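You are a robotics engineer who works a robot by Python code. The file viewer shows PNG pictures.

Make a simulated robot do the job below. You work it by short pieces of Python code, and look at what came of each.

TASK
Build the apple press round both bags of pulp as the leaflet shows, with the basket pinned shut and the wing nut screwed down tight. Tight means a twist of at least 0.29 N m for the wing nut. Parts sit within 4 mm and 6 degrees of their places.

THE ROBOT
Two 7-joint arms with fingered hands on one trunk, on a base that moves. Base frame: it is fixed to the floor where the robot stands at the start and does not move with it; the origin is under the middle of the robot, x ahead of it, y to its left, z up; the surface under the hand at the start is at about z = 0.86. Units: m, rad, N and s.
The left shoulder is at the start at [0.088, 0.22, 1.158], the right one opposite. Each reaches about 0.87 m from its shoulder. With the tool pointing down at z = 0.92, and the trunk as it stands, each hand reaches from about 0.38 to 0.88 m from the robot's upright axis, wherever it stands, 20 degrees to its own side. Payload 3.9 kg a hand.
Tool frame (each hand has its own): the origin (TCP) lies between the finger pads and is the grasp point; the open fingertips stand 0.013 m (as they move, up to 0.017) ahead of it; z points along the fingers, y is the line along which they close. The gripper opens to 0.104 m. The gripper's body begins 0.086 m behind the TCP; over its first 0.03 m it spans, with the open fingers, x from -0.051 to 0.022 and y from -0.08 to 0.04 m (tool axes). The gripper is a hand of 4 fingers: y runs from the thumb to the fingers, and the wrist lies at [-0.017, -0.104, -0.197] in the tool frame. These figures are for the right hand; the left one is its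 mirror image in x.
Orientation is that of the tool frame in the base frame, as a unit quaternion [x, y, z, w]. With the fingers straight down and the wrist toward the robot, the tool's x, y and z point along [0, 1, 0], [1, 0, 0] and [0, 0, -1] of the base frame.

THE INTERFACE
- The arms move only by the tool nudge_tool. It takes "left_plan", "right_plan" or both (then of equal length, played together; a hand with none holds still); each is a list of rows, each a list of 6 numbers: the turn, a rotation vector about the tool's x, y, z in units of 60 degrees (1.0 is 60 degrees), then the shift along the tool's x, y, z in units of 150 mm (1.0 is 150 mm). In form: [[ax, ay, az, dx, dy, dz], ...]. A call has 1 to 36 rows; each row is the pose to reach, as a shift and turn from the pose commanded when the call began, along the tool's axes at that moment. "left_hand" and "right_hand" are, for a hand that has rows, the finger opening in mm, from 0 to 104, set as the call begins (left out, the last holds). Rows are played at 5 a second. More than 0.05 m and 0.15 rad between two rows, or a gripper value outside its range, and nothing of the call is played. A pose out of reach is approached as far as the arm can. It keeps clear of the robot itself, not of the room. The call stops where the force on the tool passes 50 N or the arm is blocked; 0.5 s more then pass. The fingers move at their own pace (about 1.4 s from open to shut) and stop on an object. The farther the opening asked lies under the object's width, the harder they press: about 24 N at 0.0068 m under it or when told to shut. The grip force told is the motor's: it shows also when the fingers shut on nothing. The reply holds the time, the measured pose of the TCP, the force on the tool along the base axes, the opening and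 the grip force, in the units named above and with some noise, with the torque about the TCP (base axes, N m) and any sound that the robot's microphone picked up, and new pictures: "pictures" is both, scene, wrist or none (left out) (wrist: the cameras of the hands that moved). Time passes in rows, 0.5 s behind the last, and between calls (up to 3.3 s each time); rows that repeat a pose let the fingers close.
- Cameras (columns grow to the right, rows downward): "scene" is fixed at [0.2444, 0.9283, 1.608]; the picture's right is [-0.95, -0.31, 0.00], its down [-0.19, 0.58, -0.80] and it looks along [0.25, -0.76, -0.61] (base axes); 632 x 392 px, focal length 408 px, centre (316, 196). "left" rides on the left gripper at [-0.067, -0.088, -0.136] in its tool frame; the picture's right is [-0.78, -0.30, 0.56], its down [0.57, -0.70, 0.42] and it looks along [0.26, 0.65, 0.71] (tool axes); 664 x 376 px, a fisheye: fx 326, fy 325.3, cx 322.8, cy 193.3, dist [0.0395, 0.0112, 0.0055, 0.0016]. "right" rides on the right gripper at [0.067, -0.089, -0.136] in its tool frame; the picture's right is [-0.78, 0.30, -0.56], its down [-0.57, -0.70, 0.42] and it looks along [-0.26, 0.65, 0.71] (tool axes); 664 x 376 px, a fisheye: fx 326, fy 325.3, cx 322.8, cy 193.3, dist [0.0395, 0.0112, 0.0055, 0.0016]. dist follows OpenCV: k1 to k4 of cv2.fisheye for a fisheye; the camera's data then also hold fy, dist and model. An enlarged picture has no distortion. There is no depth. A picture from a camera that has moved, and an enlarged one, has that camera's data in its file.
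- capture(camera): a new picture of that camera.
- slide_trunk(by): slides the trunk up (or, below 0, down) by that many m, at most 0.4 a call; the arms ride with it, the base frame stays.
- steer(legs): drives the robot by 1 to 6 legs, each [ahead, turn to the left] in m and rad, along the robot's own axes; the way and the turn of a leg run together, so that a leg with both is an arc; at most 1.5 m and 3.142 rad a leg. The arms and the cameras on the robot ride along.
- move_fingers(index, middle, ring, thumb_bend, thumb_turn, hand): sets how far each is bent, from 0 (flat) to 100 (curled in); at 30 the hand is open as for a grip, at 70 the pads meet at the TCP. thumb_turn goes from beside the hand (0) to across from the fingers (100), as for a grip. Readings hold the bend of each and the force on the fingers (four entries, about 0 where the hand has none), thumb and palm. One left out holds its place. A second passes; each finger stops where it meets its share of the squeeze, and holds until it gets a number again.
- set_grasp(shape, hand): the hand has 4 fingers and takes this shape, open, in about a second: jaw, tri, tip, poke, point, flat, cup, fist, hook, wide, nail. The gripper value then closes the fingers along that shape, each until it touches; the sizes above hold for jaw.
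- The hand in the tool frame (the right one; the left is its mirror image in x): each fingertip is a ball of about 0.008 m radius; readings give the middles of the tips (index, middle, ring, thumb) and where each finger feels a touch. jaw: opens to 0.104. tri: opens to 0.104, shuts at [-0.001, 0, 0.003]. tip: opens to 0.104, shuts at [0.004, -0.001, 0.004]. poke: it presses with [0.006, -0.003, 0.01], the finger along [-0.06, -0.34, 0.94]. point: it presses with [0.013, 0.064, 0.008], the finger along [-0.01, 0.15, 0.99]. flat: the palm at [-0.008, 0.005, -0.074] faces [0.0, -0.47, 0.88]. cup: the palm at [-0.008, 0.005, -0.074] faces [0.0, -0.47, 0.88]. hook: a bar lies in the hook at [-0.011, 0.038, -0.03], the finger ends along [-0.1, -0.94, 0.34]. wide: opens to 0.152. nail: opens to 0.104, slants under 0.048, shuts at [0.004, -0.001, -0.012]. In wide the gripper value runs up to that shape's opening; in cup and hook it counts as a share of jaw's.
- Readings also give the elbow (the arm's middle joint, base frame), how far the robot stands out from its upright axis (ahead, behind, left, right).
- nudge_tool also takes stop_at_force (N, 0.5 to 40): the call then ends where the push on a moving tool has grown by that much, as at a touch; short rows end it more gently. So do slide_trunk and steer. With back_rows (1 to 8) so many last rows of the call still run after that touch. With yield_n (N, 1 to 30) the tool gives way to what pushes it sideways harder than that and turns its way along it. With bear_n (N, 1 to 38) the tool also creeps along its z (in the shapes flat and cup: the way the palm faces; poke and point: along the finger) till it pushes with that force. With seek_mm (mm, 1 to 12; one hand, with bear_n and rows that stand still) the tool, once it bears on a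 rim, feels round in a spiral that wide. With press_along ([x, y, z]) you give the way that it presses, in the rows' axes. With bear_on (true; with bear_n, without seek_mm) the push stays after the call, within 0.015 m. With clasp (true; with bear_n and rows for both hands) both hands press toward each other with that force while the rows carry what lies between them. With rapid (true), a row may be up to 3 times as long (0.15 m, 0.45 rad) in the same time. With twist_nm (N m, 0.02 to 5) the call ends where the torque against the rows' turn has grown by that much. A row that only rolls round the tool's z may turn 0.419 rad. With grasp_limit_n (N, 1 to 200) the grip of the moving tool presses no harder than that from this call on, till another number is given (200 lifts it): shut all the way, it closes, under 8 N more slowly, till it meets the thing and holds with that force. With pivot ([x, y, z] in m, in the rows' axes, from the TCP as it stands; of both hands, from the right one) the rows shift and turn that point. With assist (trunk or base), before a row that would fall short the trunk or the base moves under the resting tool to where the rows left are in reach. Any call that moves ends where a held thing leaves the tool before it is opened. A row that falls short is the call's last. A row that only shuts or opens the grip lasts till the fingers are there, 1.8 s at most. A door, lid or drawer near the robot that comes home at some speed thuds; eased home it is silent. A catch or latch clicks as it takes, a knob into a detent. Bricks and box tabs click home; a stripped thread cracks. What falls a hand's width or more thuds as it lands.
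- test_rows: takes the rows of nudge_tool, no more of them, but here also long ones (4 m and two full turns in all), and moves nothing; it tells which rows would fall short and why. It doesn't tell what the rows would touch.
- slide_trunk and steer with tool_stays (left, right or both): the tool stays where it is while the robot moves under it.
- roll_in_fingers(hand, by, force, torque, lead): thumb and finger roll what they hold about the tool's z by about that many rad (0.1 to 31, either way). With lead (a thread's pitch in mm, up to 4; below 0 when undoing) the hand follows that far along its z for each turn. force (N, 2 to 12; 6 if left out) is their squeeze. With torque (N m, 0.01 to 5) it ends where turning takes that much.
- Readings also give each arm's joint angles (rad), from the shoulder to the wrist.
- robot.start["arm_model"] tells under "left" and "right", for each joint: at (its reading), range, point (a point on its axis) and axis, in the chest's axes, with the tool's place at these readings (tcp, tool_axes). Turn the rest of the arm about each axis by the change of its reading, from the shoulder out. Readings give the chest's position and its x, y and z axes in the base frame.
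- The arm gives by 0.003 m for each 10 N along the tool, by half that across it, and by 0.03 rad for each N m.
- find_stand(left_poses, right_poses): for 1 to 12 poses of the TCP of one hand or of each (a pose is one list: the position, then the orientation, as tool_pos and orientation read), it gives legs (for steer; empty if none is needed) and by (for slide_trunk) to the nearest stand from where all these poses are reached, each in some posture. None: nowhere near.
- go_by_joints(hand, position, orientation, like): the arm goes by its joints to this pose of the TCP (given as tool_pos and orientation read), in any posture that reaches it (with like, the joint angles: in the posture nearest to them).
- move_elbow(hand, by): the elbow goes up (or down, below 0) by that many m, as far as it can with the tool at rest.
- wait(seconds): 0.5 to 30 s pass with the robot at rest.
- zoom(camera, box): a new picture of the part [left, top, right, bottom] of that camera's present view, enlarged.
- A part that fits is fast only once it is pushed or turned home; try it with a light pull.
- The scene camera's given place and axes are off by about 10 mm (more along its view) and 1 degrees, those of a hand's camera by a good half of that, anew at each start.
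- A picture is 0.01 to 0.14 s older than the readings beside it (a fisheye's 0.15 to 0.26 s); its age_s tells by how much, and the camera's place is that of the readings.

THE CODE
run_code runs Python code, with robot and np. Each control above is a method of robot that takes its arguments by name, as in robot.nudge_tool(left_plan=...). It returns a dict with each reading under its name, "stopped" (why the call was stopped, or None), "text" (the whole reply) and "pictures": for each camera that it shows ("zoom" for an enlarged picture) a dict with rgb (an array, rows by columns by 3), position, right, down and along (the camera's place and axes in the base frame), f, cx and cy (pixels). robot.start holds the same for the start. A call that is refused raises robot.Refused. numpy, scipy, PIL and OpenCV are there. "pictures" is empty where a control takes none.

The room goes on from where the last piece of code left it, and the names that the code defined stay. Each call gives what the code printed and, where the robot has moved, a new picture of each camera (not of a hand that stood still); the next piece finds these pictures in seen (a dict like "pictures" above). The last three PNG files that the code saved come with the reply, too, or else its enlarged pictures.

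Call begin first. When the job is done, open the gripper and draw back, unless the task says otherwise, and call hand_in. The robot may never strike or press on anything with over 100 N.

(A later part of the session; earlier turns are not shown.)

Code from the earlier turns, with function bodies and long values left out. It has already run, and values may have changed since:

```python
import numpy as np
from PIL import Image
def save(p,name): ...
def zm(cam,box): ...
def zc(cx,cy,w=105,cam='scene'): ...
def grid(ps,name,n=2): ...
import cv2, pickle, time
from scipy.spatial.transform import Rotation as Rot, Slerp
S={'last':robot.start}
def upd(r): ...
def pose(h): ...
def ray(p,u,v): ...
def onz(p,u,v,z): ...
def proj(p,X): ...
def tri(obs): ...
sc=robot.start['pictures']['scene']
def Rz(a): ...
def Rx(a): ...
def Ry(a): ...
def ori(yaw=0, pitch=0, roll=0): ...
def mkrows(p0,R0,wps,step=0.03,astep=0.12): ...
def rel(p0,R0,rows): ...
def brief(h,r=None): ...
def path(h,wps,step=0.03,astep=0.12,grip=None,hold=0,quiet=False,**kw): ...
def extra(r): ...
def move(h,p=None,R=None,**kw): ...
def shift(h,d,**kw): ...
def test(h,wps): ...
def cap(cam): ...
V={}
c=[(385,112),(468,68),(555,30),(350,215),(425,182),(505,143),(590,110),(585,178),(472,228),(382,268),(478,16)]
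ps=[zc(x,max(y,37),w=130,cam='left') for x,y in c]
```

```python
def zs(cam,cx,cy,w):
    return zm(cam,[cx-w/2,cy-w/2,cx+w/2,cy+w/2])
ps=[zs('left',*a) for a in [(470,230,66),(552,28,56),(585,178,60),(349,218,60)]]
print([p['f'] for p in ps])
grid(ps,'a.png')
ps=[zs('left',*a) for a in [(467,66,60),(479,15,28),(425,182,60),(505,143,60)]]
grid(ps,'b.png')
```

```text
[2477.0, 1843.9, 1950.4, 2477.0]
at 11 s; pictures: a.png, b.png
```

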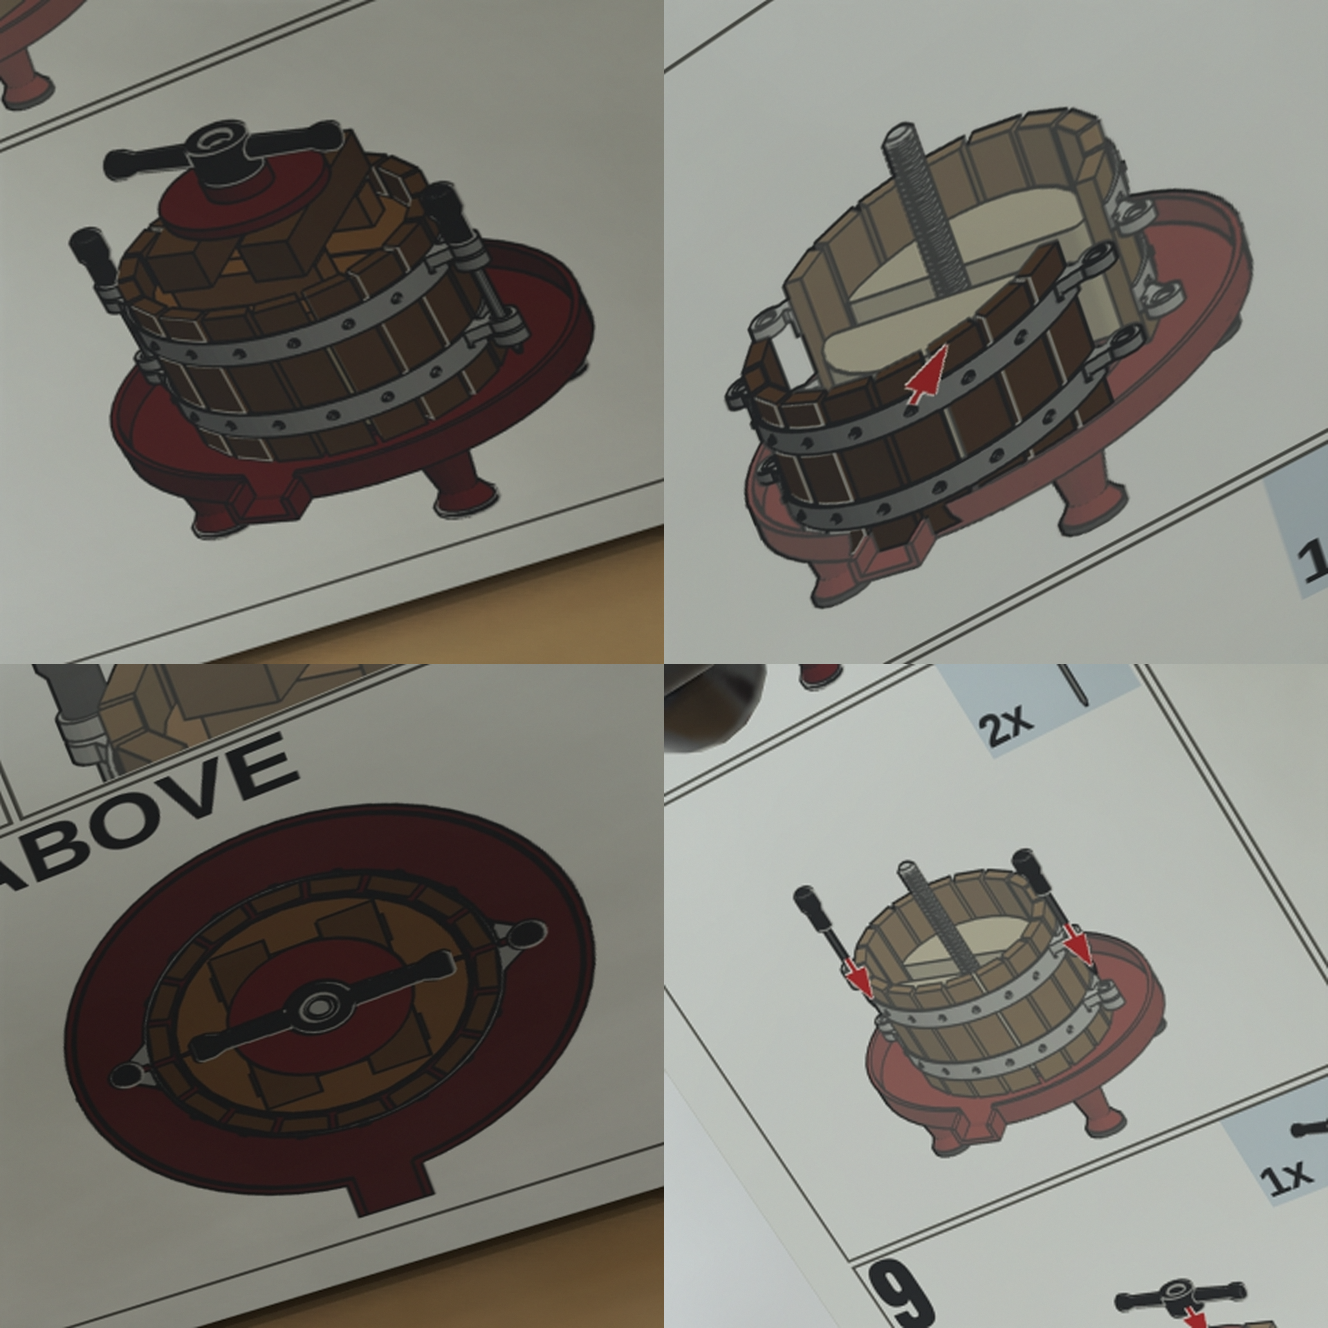

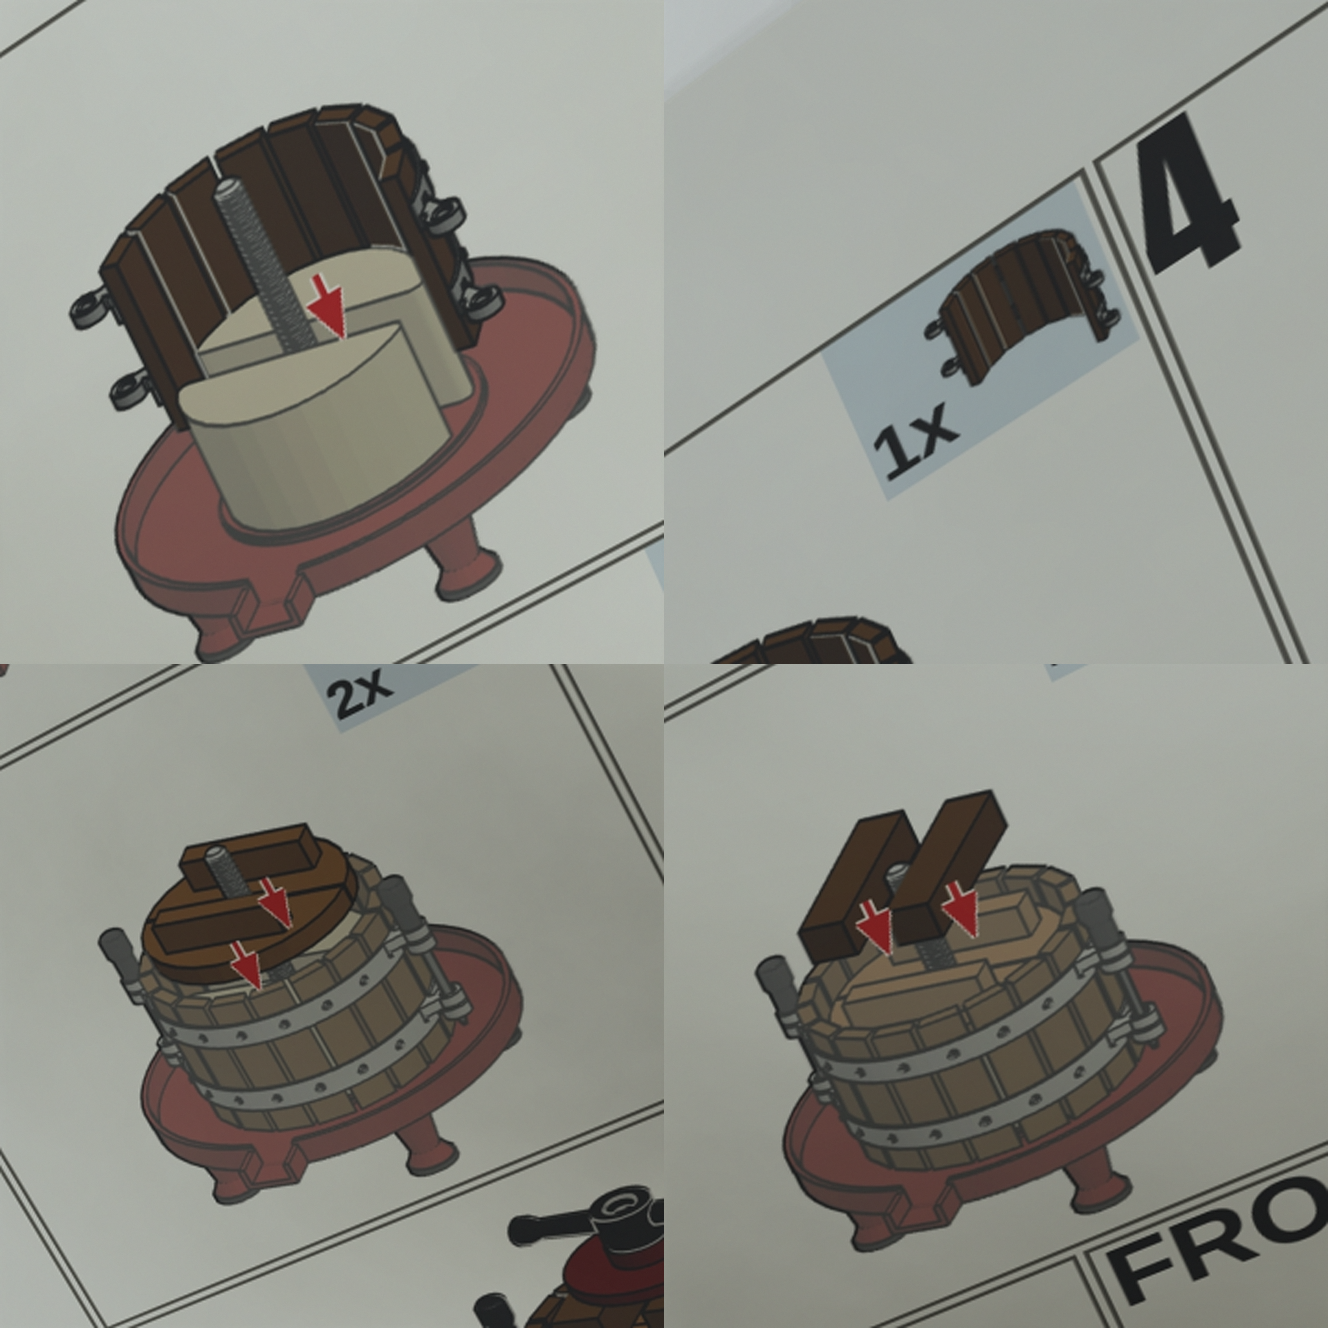

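```python
VS=[]
def survey(h,tag=''):
    t=time.time()
    raw=cap(h)
    if h=='left': cs=[(425,95),(568,95),(455,281),(568,281)]
    else: cs=[(95,95),(238,95),(95,281),(209,281)]
    tiles=[zs(h,x,y,188) for x,y in cs]
    VS.append(dict(h=h,raw=raw,tiles=tiles,tag=tag,pose=pose(h)))
    return VS[-1]
t=time.time()
v=survey('left'); print(time.time()-t)
print([(p['f'],p['cx'],p['cy'],p['along']) for p in v['tiles']], v['raw']['along'],v['raw']['position'],[p['position'] for p in v['tiles']])
grid(v['tiles'],'a.png')
PL=[([0.50,0.50,1.15],ori(40,5)),([0.50,0.42,1.18],ori(60,-10)),([0.48,0.60,1.15],ori(-15,10)),([0.52,0.52,1.12],ori(10,25)),([0.52,0.55,1.15],ori(10,-15)),([0.50,0.5,1.15],ori(15,5,25)),([0.50,0.58,1.15],ori(15,5,-20))]
for w in PL: 
    p0,R0=pose('left'); r=robot.test_rows(left_plan=rel(p0,R0,mkrows(p0,R0,[w],0.06,0.25))); print(r['text'].split('\n')[0])
```

```text
11.629873514175415
[(904.6, -22.8, 675.2, array([ 0.7148,  0.329 , -0.6172])), (531.0, -263.0, 599.0, array([ 0.7148,  0.329 , -0.6172])), (846.9, -99.7, 34.1, array([ 0.7148,  0.329 , -0.6172])), (543.2, -269.1, 89.0, array([ 0.7148,  0.329 , -0.6172]))] [ 0.7148  0.329  -0.6172] [0.4398 0.4732 1.2552] [array([0.4398, 0.4732, 1.2552]), array([0.4398, 0.4732, 1.2552]), array([0.4398, 0.4732, 1.2552]), array([0.4398, 0.4732, 1.2552])]
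every row is in reach
every row is in reach
every row is in reach
every row is in reach
every row is in reach
every row is in reach
every row is in reach
at 11 s; pictures: scene, a.png
```

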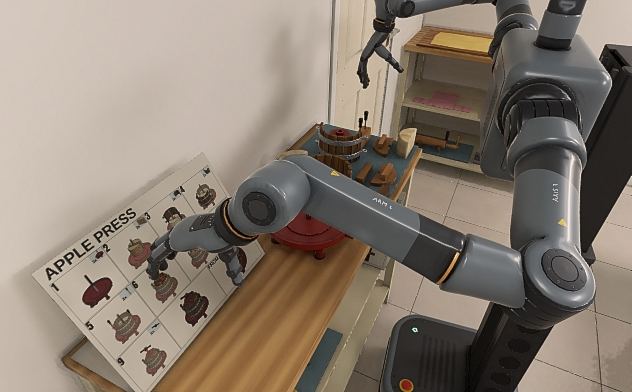

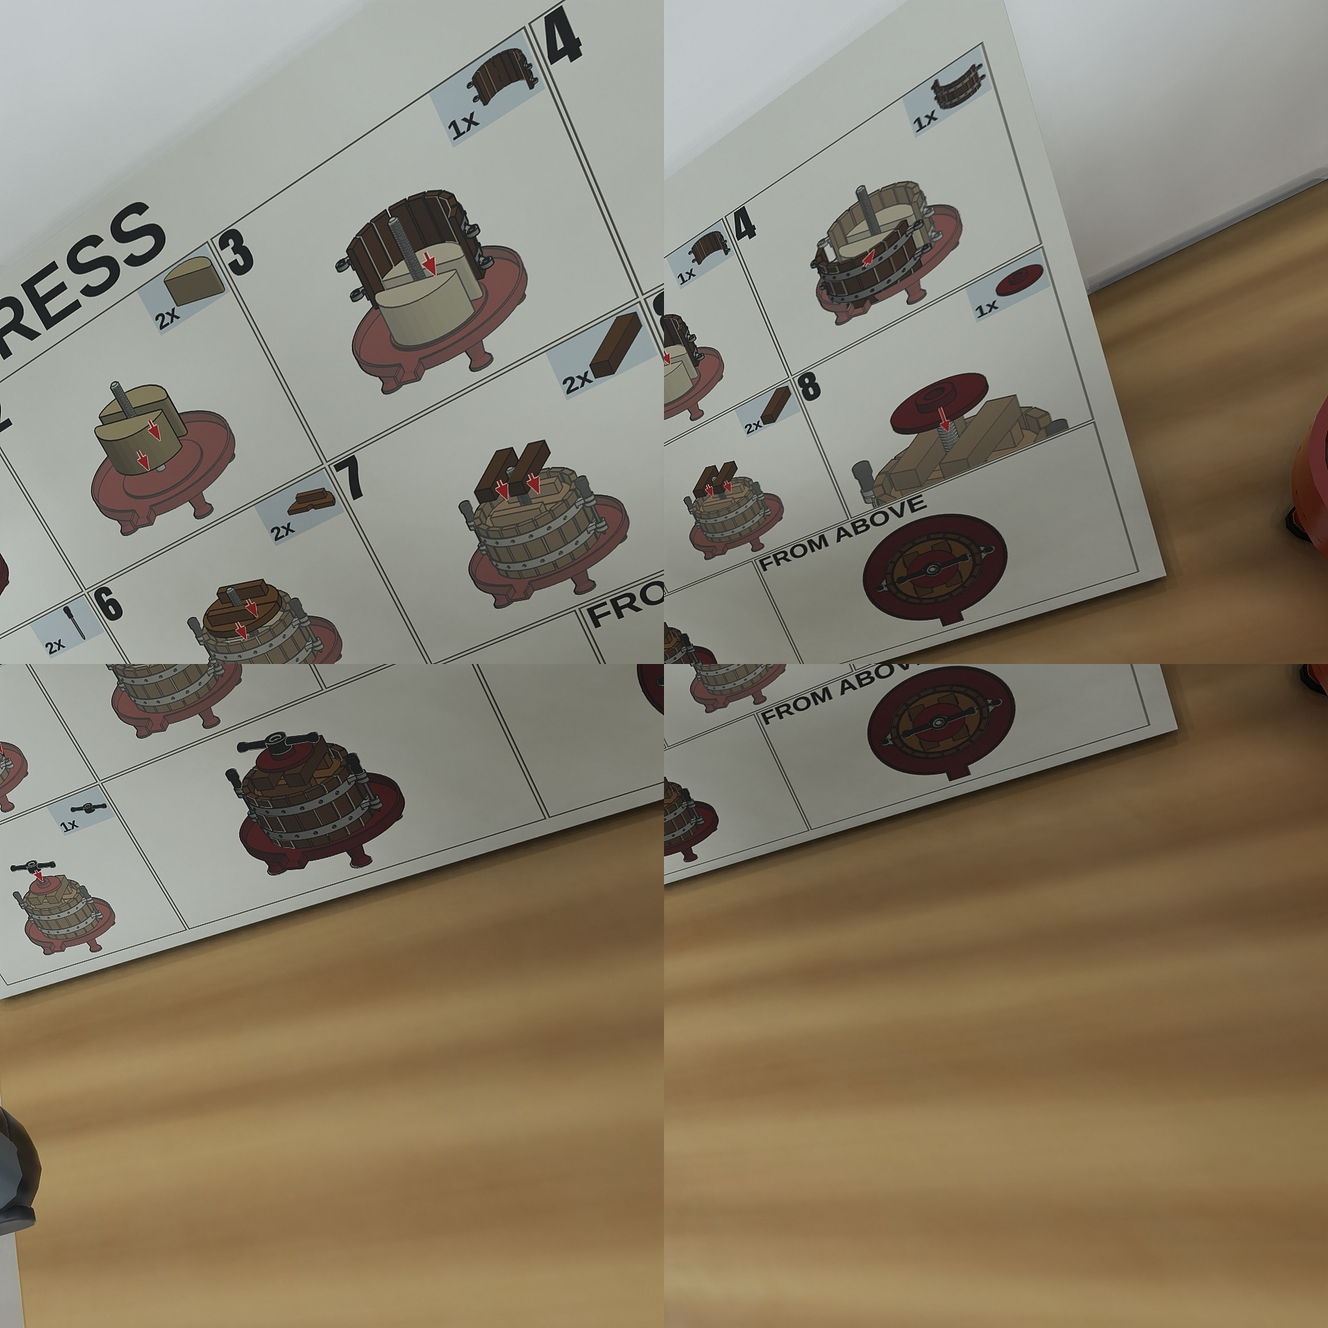

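```python
for w in PL:
    r=move('left',*w,hold=2,quiet=True)
    if r['stopped']: print(r['text']); break
    survey('left')
grid([v['raw'] for v in VS],'a.png')
```

```text
>> left_mean force: [-0.41, 0.02, 0.2]
   >> right_mean force: [-0.16, 0.67, 0.3]
   >> left joints allow a turn about the tool's z of: [3.84, -1.92]
   >> left_mean force: [-0.47, -0.1, -0.1]
   >> right_mean force: [-0.16, -0.12, 0.07]
   >> left joints allow a turn about the tool's z of: [2.967, -1.92]
   >> left_mean force: [-0.41, 0.14, 0.01]
   >> right_mean force: [-0.01, -0.15, 0.09]
   >> left joints allow a turn about the tool's z of: [1.396, -3.316]
   >> left_mean force: [0.16, -0.35, -0.14]
   >> right_mean force: [0.18, -0.18, -0.28]
   >> left joints allow a turn about the tool's z of: [3.491, -3.84]
   >> left_mean force: [0.23, -0.29, -0.13]
   >> right_mean force: [0.22, 0.19, -0.08]
   >> left joints allow a turn about the tool's z of: [1.222, -2.443]
   >> left_mean force: [0.17, -0.27, 0.23]
   >> right_mean force: [-0.07, -0.04, 0.25]
   >> left joints allow a turn about the tool's z of: [3.84, -1.047]
   >> left_mean force: [0.03, 0.28, -0.06]
   >> right_mean force: [-0.08, -0.02, 0.09]
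   >> left joints allow a turn about the tool's z of: [1.396, -2.793]
at 25 s; pictures: scene, left, a.png
```

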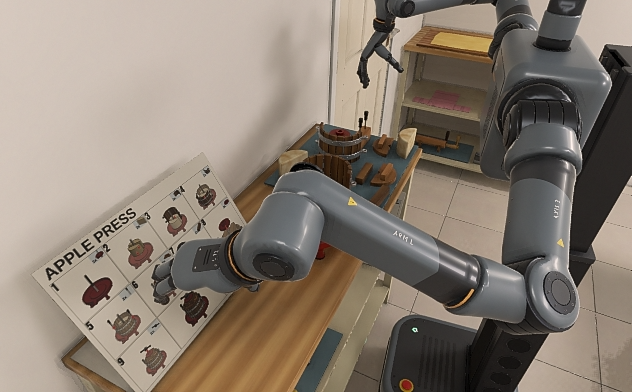

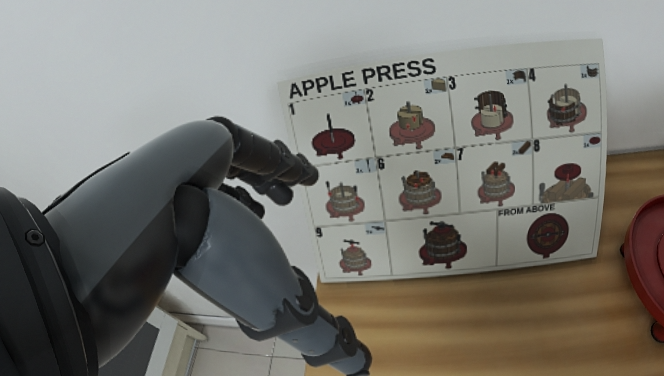

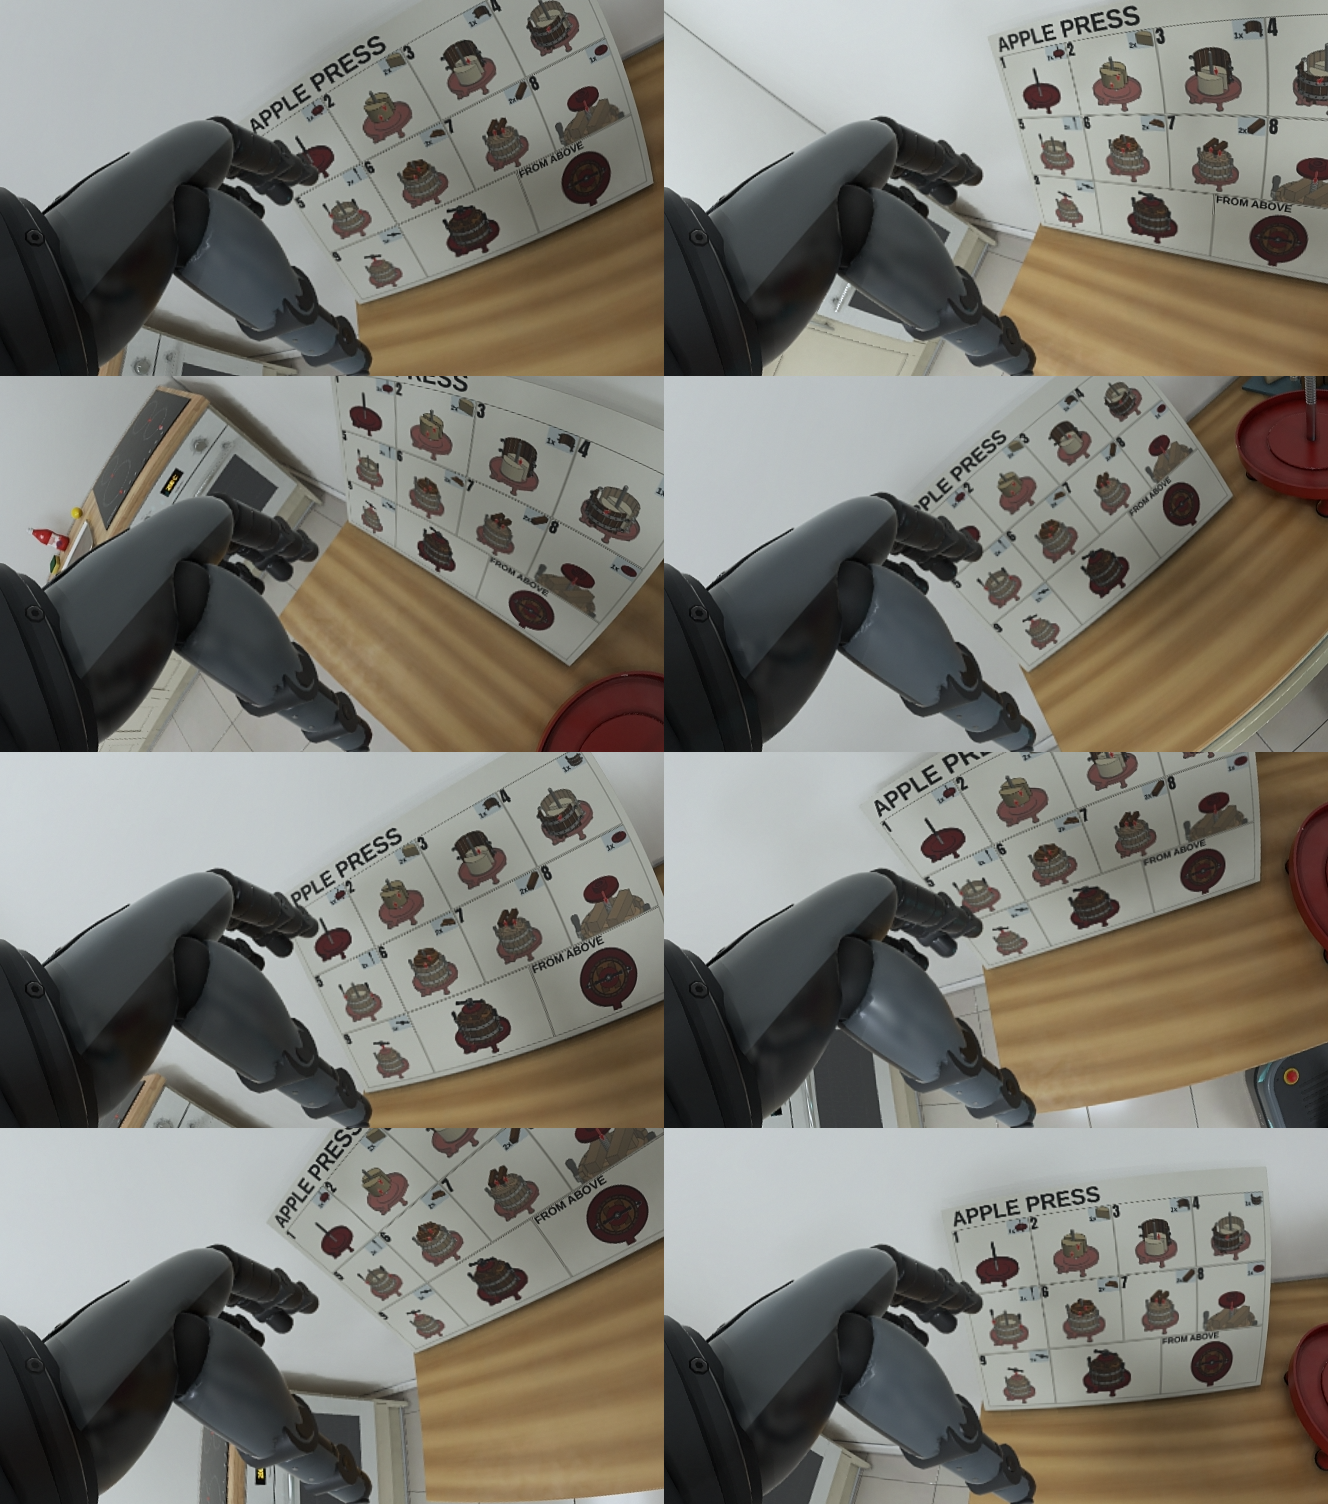

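```python
def extra(r):
    for l in r['text'].split('\n'):
        k=l.split(':')[0]
        if k in robot.start or k=='time' or 'mean force' in k or 'joints allow' in k: continue
        if l.strip(): print('   >>',l[:400])
def reach(h,wps,quiet=False):
    p0,R0=pose(h); r=robot.test_rows(**{h+'_plan':rel(p0,R0,mkrows(p0,R0,wps,0.07,0.25))})
    t=[l for l in r['text'].split('\n') if 'fingertips' not in l]
    if not quiet: print(' | '.join(t)[:500])
    return t[0].startswith('every row')
PARKL=([0.22,0.68,1.15],ori(55,5))
if reach('left',[PARKL]): move('left',*PARKL)
PR=[([0.52,0.10,1.2],ori(30,0)),([0.52,0.22,1.2],ori(10,10)),([0.55,0.2,1.2],ori(45,-10)),([0.50,0.25,1.18],ori(25,22)),([0.5,0.2,1.2],ori(25,5,20)),([0.52,0.22,1.2],ori(25,5,-20)),([0.55,0.25,1.2],ori(60,5)),([0.56,0.25,1.2],ori(-5,-5))]
for w in PR: reach('right',[w])
```

```text
every row is in reach
left p [0.2178 0.6788 1.148 ] yaw 54.8 z [ 0.053  0.073 -0.996] F [0.3, 0.5, 0.1] T [-0.03, 0.01, 0.01] w 0.1039 g 0.1 stop: None
every row is in reach
every row is in reach
every row is in reach
every row is in reach
every row is in reach
every row is in reach
every row is in reach
every row is in reach
at 27 s; pictures: scene, left
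```

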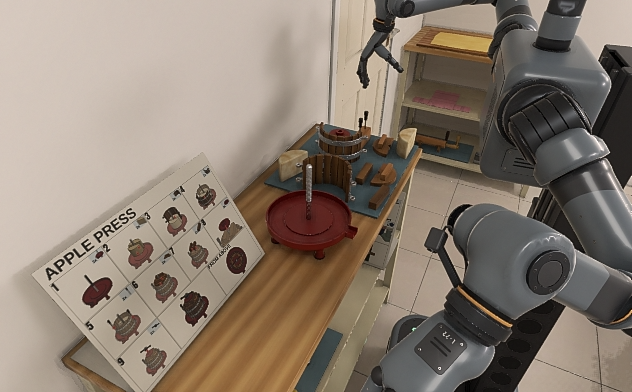

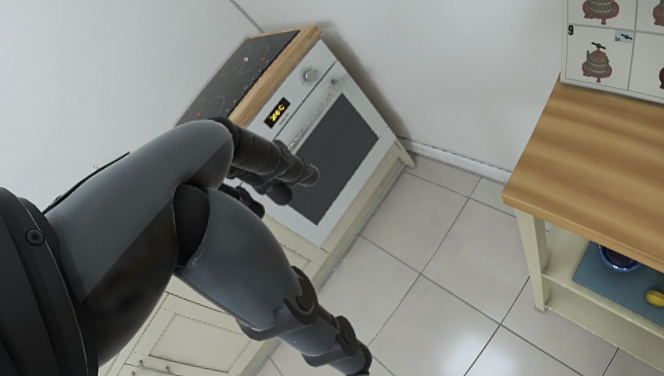

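```python
SCT=[zc(100,270,150),zc(190,210,150),zc(150,340,150),zc(210,280,150)]
V['s_tray']=zc(312,212,130); V['s_mat']=zc(345,160,170)
move('right',[0.45,-0.2,1.22],ori(10,0),quiet=True)
for w in PR:
    r=move('right',*w,hold=2,quiet=True)
    if r['stopped']: print(r['text']); break
    survey('right')
    print(S['last']['right_elbow'])
grid([v['raw'] for v in VS[8:]],'a.png')
```

```text
>> right hand out of reach, approached as far as the arm can: row 7 (row 7: joint 1, 2 at its end (1 is at the shoulder); short by 0.015 m and 0.017 rad)
[0.2398, -0.3921, 1.4461]
   >> right hand out of reach, approached as far as the arm can: row 1 (row 1: joint 1, 2 at its end (1 is at the shoulder); short by 0.028 m and 0.017 rad)
[0.2402, -0.3904, 1.4472]
   >> right hand out of reach, approached as far as the arm can: row 1 (row 1: joint 1, 2 at its end (1 is at the shoulder); short by 0.029 m and 0.052 rad)
[0.2402, -0.3904, 1.4472]
   >> right hand out of reach, approached as far as the arm can: row 1 (row 1: joint 1, 2 at its end (1 is at the shoulder); short by 0.027 m and 0.035 rad)
[0.2393, -0.3874, 1.4468]
   >> right hand out of reach, approached as far as the arm can: row 1 (row 1: joint 1, 2 at its end (1 is at the shoulder); short by 0.028 m and 0.052 rad)
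[0.2393, -0.3874, 1.4468]
   >> right hand out of reach, approached as far as the arm can: row 1 (row 1: joint 1, 2 at its end (1 is at the shoulder); short by 0.028 m and 0.035 rad)
[0.2393, -0.3874, 1.4468]
   >> right hand out of reach, approached as far as the arm can: row 1 (row 1: joint 1, 2 at its end (1 is at the shoulder); short by 0.029 m and 0.07 rad)
[0.2393, -0.3874, 1.4468]
   >> right hand out of reach, approached as far as the arm can: row 1 (row 1: joint 1, 2 at its end (1 is at the shoulder); short by 0.026 m and 0.052 rad)
[0.2393, -0.3874, 1.4468]
at 34 s; pictures: scene, right, a.png
```

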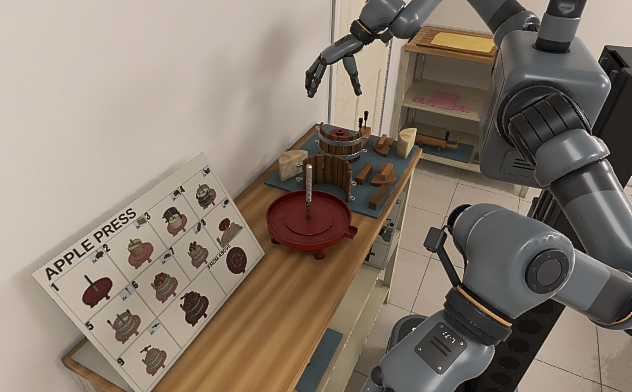

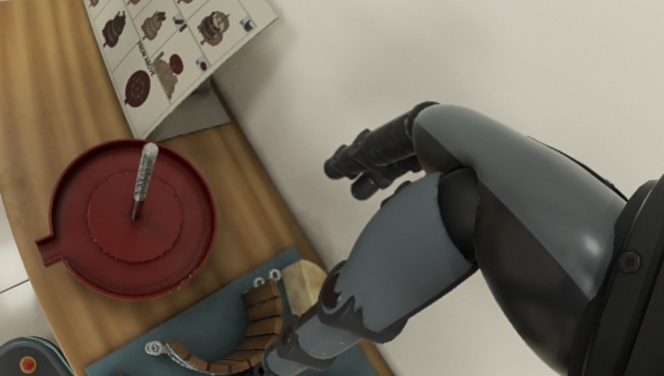

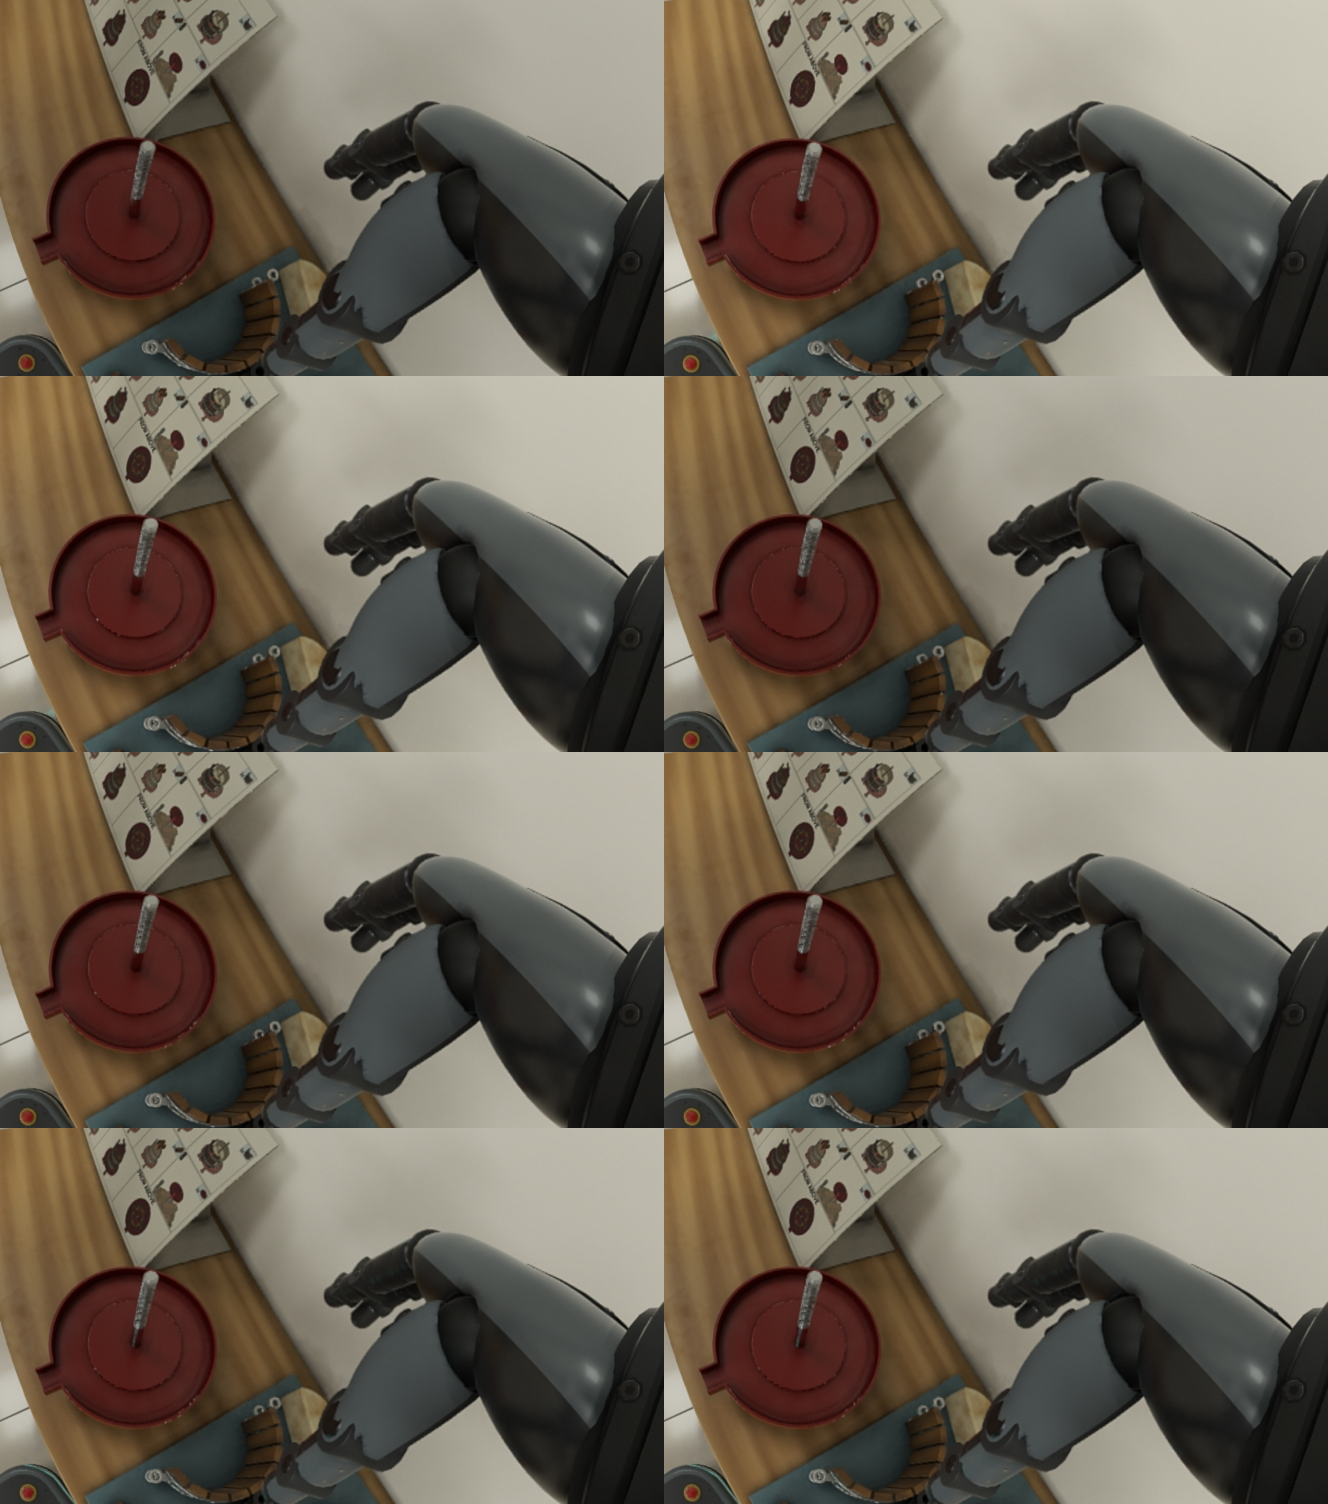

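```python
VS=VS[:9]
print(S['last']['right_joint angles'],S['last']['chest position'])
AM=robot.start['arm_model']
def fk(h,q,chest=None):
    m=AM[h]; R=np.eye(3);t=np.zeros(3);pts=[]
    for i in range(7):
        a=np.array(m['axis'][i]);a/=np.linalg.norm(a);c=np.array(m['point'][i])
        pts.append(R@c+t)
        Ri=Rot.from_rotvec(a*(q[i]-m['at'][i])).as_matrix()
        t=R@(c-Ri@c)+t;R=R@Ri
    cp=np.array(S['last']['chest position']) if chest is None else np.array(chest)
    Rc=np.array(S['last']['chest axes']).T
    return Rc@(R@np.array(m['tcp'])+t)+cp, Rc@R@np.array(m['tool_axes']).T, np.array(pts)@Rc.T+cp
for h in ('left','right'):
    p,R,pts=fk(h,S['last'][h+'_joint angles']); print(p,pose(h)[0],np.abs(R-pose(h)[1]).max(),pts[3],S['last'][h+'_elbow'])
r=upd(robot.move_elbow(hand='right',by=-0.15)); brief('right'); extra(r)
print(S['last']['right_joint angles'],S['last']['right_elbow'])
```

```text
[-1.134, 2.562, 1.477, 2.217, 1.388, -0.993, 1.216] [0.0005, -0.0002, 1.2947]
[0.2192 0.6789 1.1487] [0.2185 0.6802 1.1484] 0.0011504636602048118 [-0.1065  0.4114  1.1522] [-0.1087, 0.4078, 1.1497]
[ 0.491  -0.0233  1.2101] [ 0.4919 -0.0241  1.2097] 0.001911773476410361 [ 0.2405 -0.3892  1.4478] [0.2393, -0.3874, 1.4468]
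right p [ 0.4919 -0.0241  1.2097] yaw 21.1 z [-0.001  0.003 -1.   ] F [0.1, 0.1, 0.4] T [-0.01, 0.02, 0.0] w 0.1038 g 0.1 stop: None
   >> right hand out of reach, approached as far as the arm can: row 1
[-1.134, 2.562, 1.477, 2.217, 1.388, -0.993, 1.216] [0.2393, -0.3874, 1.4468]
at 34 s; pictures: scene
```

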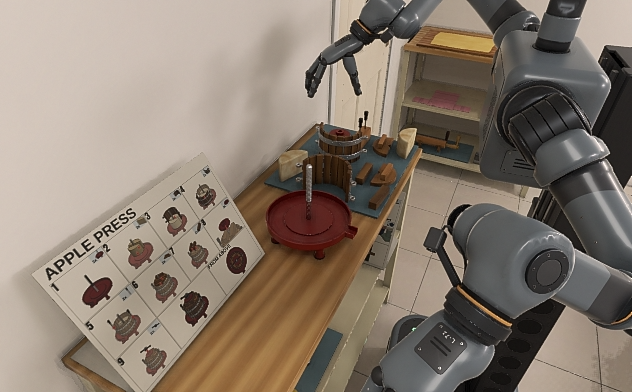

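```python
from scipy.optimize import least_squares
QN=np.array([1.0,1.2,-0.4,1.9,1.3,-1.3,0.8])
def ik(h,p,R,q0=None,qn=None,chest=None,w=0.003):
    lim=np.array(AM[h]['range']); qn=QN if qn is None else np.array(qn); q0=qn if q0 is None else np.array(q0)
    def f(q):
        a,B,_=fk(h,q,chest); return np.r_[(a-p),0.3*Rot.from_matrix(R.T@B).as_rotvec(),w*(q-qn)]
    s=least_squares(f,np.clip(q0,lim[:,0]+.06,lim[:,1]-.06),bounds=(lim[:,0]+.05,lim[:,1]-.05))
    return s.x,np.linalg.norm(f(s.x)[:6])
def gj(h,p,R,like=None):
    if like is None: like,e=ik(h,np.array(p),R)
    r=upd(robot.go_by_joints(hand=h,position=[float(a) for a in p],orientation=[float(a) for a in Rot.from_matrix(R).as_quat()],like=[float(a) for a in like]))
    brief(h);extra(r);print('  q',r[h+'_joint angles'],'elbow',r[h+'_elbow']); return r
for w in PR:
    q,e=ik('right',np.array(w[0]),w[1]); print(q,round(e,4),fk('right',q)[2][3])
gj('right',[0.48,-0.05,1.25],ori(25,0))
```

```text
[ 1.3177  0.5836 -0.9728  1.9862  0.9645 -1.5188  1.025 ] 0.0 [ 0.3698 -0.2896  1.2739]
[ 1.5055  0.1783 -1.1556  1.6581  0.659  -1.659   1.4733] 0.0001 [ 0.3747 -0.1601  1.2886]
[ 1.5414  0.2178 -0.9854  1.3755  1.185  -1.4582  0.6149] 0.0001 [ 0.3773 -0.1686  1.3072]
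[ 1.3452  0.1863 -1.2272  1.7806  0.3329 -1.4553  1.3706] 0.0001 [ 0.3695 -0.1764  1.2408]
[ 1.2371  0.3929 -0.9713  1.9106  0.8001 -1.3289  1.2869] 0.0001 [ 0.3694 -0.2447  1.2331]
[ 1.6436  0.1132 -1.219   1.522   0.78   -1.6769  1.1184] 0.0001 [ 0.3682 -0.1301  1.3211]
[ 1.4615  0.2166 -0.9865  1.4442  1.111  -1.1647  0.4237] 0.0001 [ 0.3769 -0.1755  1.2837]
[ 1.711  -0.067  -1.0913  1.0496  0.9515 -1.6644  1.4586] 0.0001 [ 0.3466 -0.0788  1.327 ]
right p [ 0.48   -0.0497  1.2491] yaw 24.9 z [-0.002 -0.003 -1.   ] F [-1.1, 0.0, -0.7] T [0.01, -0.01, 0.01] w 0.1038 g 0.0 stop: None
  q [1.145, 1.031, -0.66, 2.351, 1.223, -1.604, 1.004] elbow [0.3078, -0.4112, 1.2932]
at 38 s; pictures: scene, right
```

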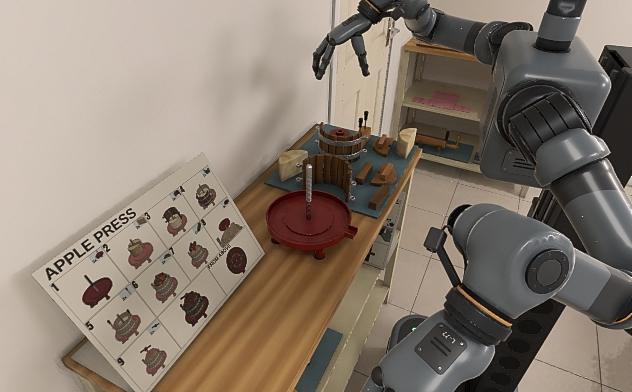

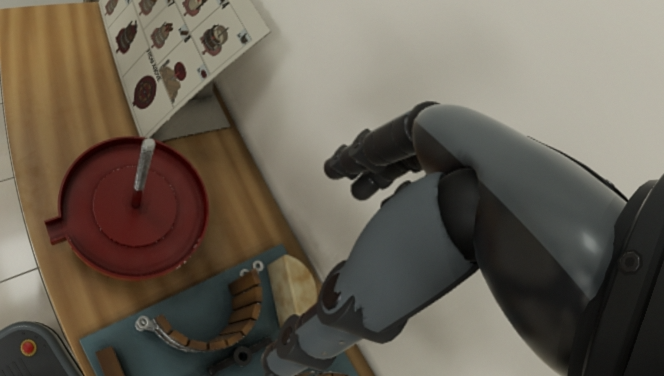

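```python
for w in PR:
    if not reach('right',[w],quiet=True): print('skip',w[0]); continue
    r=move('right',*w,hold=2,quiet=True)
    if r['stopped'] or 'out of reach' in r['text']: print(r['text']); break
    survey('right')
    print(S['last']['right_elbow'],S['last']['right_joint angles'],S['last']['chest position'])
grid([v['raw']['rgb'][:,:400] for v in VS[9:]],'a.png',4)
```

```text
[0.3723, -0.2903, 1.2853] [1.353, 0.607, -0.997, 1.983, 0.993, -1.487, 1.038] [0.0002, -0.0008, 1.293]
[0.3767, -0.1649, 1.3057] [1.557, 0.208, -1.199, 1.667, 0.719, -1.628, 1.517] [-0.0004, -0.0008, 1.2948]
[0.3767, -0.1739, 1.3141] [1.559, 0.246, -1.012, 1.398, 1.216, -1.433, 0.628] [-0.0003, -0.0008, 1.2948]
[0.374, -0.1783, 1.2636] [1.421, 0.222, -1.283, 1.787, 0.389, -1.429, 1.445] [-0.0003, -0.0011, 1.2948]
[0.3729, -0.2476, 1.2447] [1.258, 0.412, -0.991, 1.909, 0.819, -1.307, 1.299] [-0.0005, -0.0007, 1.2953]
[0.3688, -0.1326, 1.3339] [1.679, 0.134, -1.25, 1.531, 0.824, -1.653, 1.141] [-0.0004, -0.0009, 1.2943]
[0.3775, -0.1838, 1.2949] [1.499, 0.255, -1.035, 1.457, 1.159, -1.119, 0.442] [-0.0009, 0.0011, 1.2937]
[0.3458, -0.0783, 1.34] [1.749, -0.045, -1.148, 1.049, 1.03, -1.632, 1.48] [0.0007, 0.0, 1.297]
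at 55 s; pictures: scene, right, a.png
```

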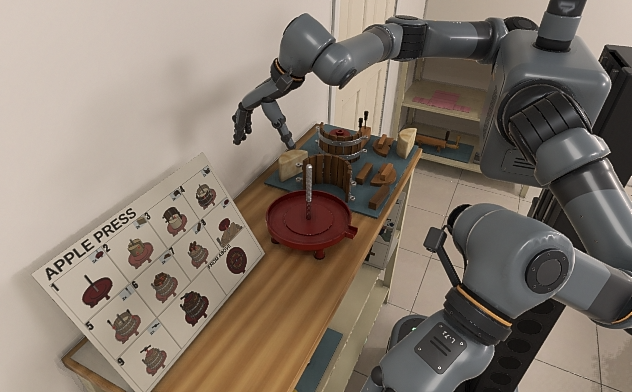

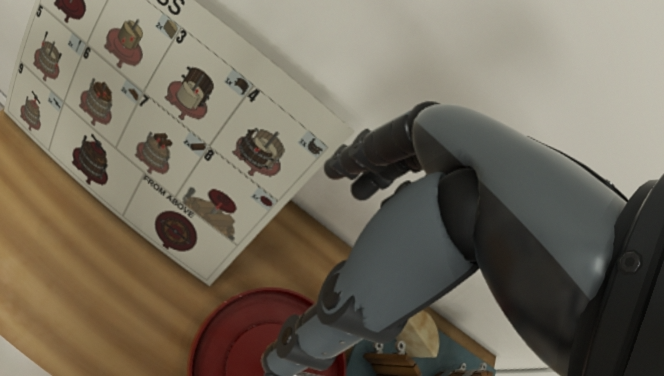

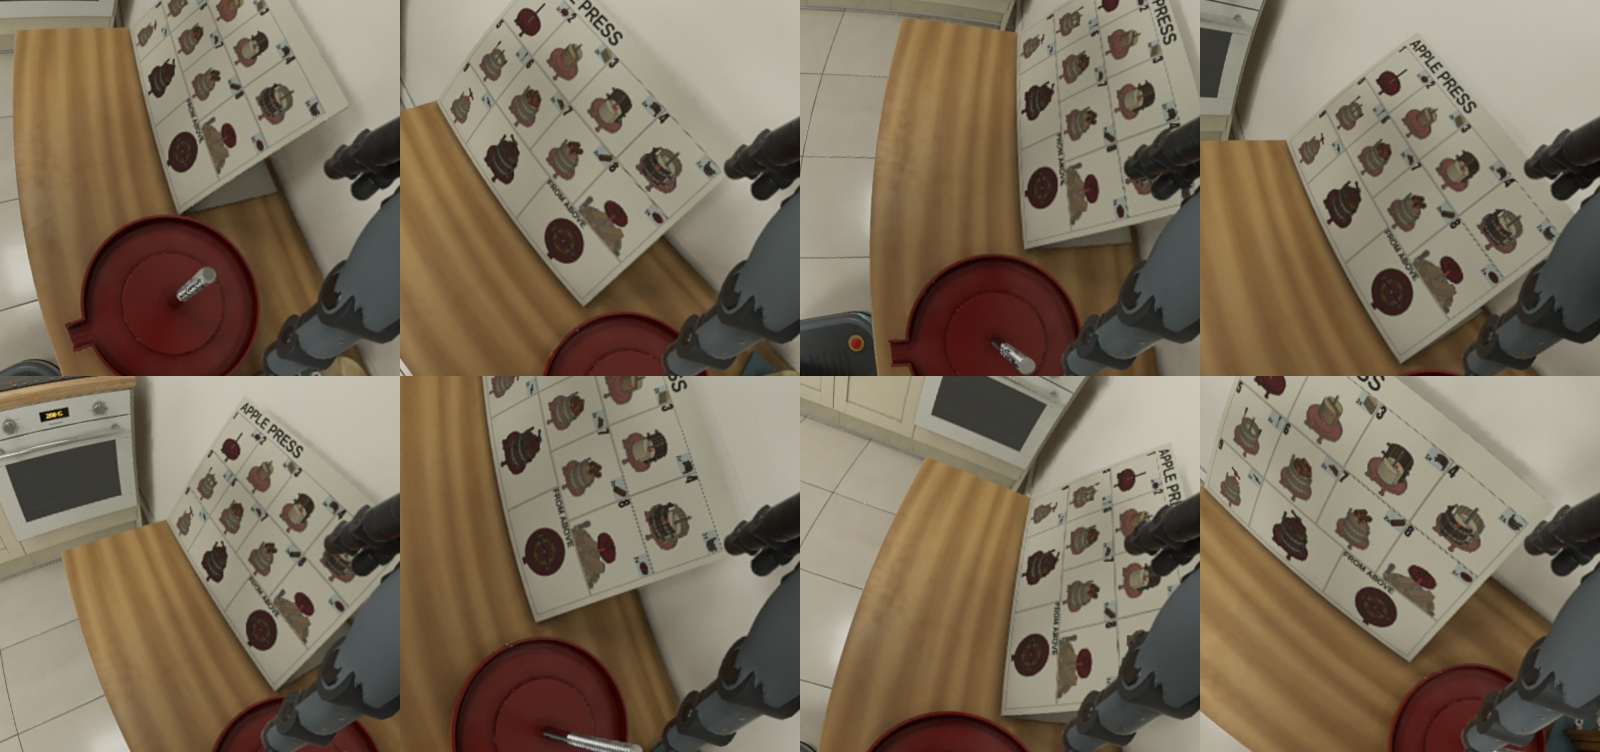

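```python
BL,e1=tri([(VS[7]['raw'],322,283),(VS[0]['raw'],360,304),(VS[1]['raw'],375,224),(VS[2]['raw'],349,146)])
BR,e2=tri([(VS[7]['raw'],598,257),(VS[0]['raw'],653,183),(VS[2]['raw'],570,290),(VS[3]['raw'],569,120)])
TL,e3=tri([(VS[7]['raw'],279,80),(VS[1]['raw'],325,33),(VS[5]['raw'],195,48),(VS[6]['raw'],267,96)])
print(BL,BR,TL,e1,e2,e3)
ex=BR-BL;W=np.linalg.norm(ex);ex/=W;ey=TL-BL;ey-=ex*(ey@ex);H=np.linalg.norm(ey);ey/=H;print(W,H)
res=0.0005;M=0.02
def planeX(u,v): return BL+np.multiply.outer(u*res-M,ex)+np.multiply.outer(H+M-v*res,ey)
uu,vv=np.meshgrid(np.arange(int((W+2*M)/res)),np.arange(int((H+2*M)/res)))
PX=planeX(uu,vv).reshape(-1,3)
def rect(p,PX=PX,shape=uu.shape):
    uv=proj(p,PX).reshape(*shape,2).astype(np.float32)
    g=cv2.cvtColor(np.asarray(p['rgb']),cv2.COLOR_RGB2GRAY)
    im=cv2.remap(g,uv[...,0]-.5,uv[...,1]-.5,cv2.INTER_LINEAR)
    m=(uv[...,0]>2)&(uv[...,0]<g.shape[1]-2)&(uv[...,1]>2)&(uv[...,1]<g.shape[0]-2)
    return im,m
ref=np.zeros(uu.shape,np.uint8);refm=np.zeros(uu.shape,bool)
for t in VS[7]['tiles'][::-1]:
    im,m=rect(t); ref[m]=im[m];refm|=m
pts=cv2.goodFeaturesToTrack(ref,250,0.05,18,mask=cv2.erode(refm.astype(np.uint8),np.ones((50,50),np.uint8)))[:,0].round().astype(int)
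pts=[p for p in pts if 45<p[0]<uu.shape[1]-45 and 45<p[1]<uu.shape[0]-45]
OB=[]
allv=VS+[dict(h='scene',tiles=SCT,raw=sc)]
for vi,v in enumerate(allv):
    n=0
    for t in v['tiles']:
        im,m=rect(t)
        for k,(x,y) in enumerate(pts):
            a=18;s=44
            x0,y0=max(x-a-s,0),max(y-a-s,0)
            win=im[y0:y+a+s+1,x0:x+a+s+1]
            if not m[y,x]: continue
            c=cv2.matchTemplate(win,ref[y-a:y+a+1,x-a:x+a+1],cv2.TM_CCOEFF_NORMED)
            j,i=np.unravel_index(c.argmax(),c.shape)
            if c[j,i]<0.85 or i in(0,c.shape[1]-1) or j in(0,c.shape[0]-1): continue
            if not m[y0+j:y0+j+2*a+1,x0+i:x0+i+2*a+1].all(): continue
            di=0.5*(c[j,i-1]-c[j,i+1])/(c[j,i-1]-2*c[j,i]+c[j,i+1]);dj=0.5*(c[j-1,i]-c[j+1,i])/(c[j-1,i]-2*c[j,i]+c[j+1,i])
            X=planeX(np.array(x0+i+a+di),np.array(y0+j+a+dj))
            Rc=np.array([t['right'],t['down'],t['along']]); d=Rc@(X-t['position']); d/=np.linalg.norm(d)
            OB.append((vi,k,d,(x0+i+a-x,y0+j+a-y)));n+=1
    o=np.array([b[3] for b in OB if b[0]==vi]); print(vi,v['h'],n,np.median(o,0) if n else None)
Image.fromarray(ref).save('a.png')
```

```text
[0.6384 0.6569 0.8747] [0.5809 0.2498 0.8696] [0.7867 0.6356 1.1269] [0.0014 0.0011 0.004  0.0028] [0.0014 0.0018 0.0017 0.0016] [0.0008 0.0015 0.0037 0.0049]
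0.4111230621763937 0.29326896551416626
0 left 196 [-1. -1.]
1 left 225 [-1.  2.]
2 left 234 [3. 3.]
3 left 155 [ 1. -5.]
4 left 225 [0. 0.]
5 left 154 [-2. -1.]
6 left 150 [ 0. -2.]
7 left 255 [0. 0.]
8 right 170 [  2. -14.]
9 right 185 [  3. -13.]
10 right 247 [  3. -16.]
11 right 103 [  2. -13.]
12 right 209 [ 0. -6.]
13 right 129 [  4. -11.]
14 right 199 [-1. -8.]
15 right 89 [ 2. -2.]
16 right 233 [  5. -19.]
17 scene 6 [-38.5  15.5]
at 55 s; pictures: a.png
```

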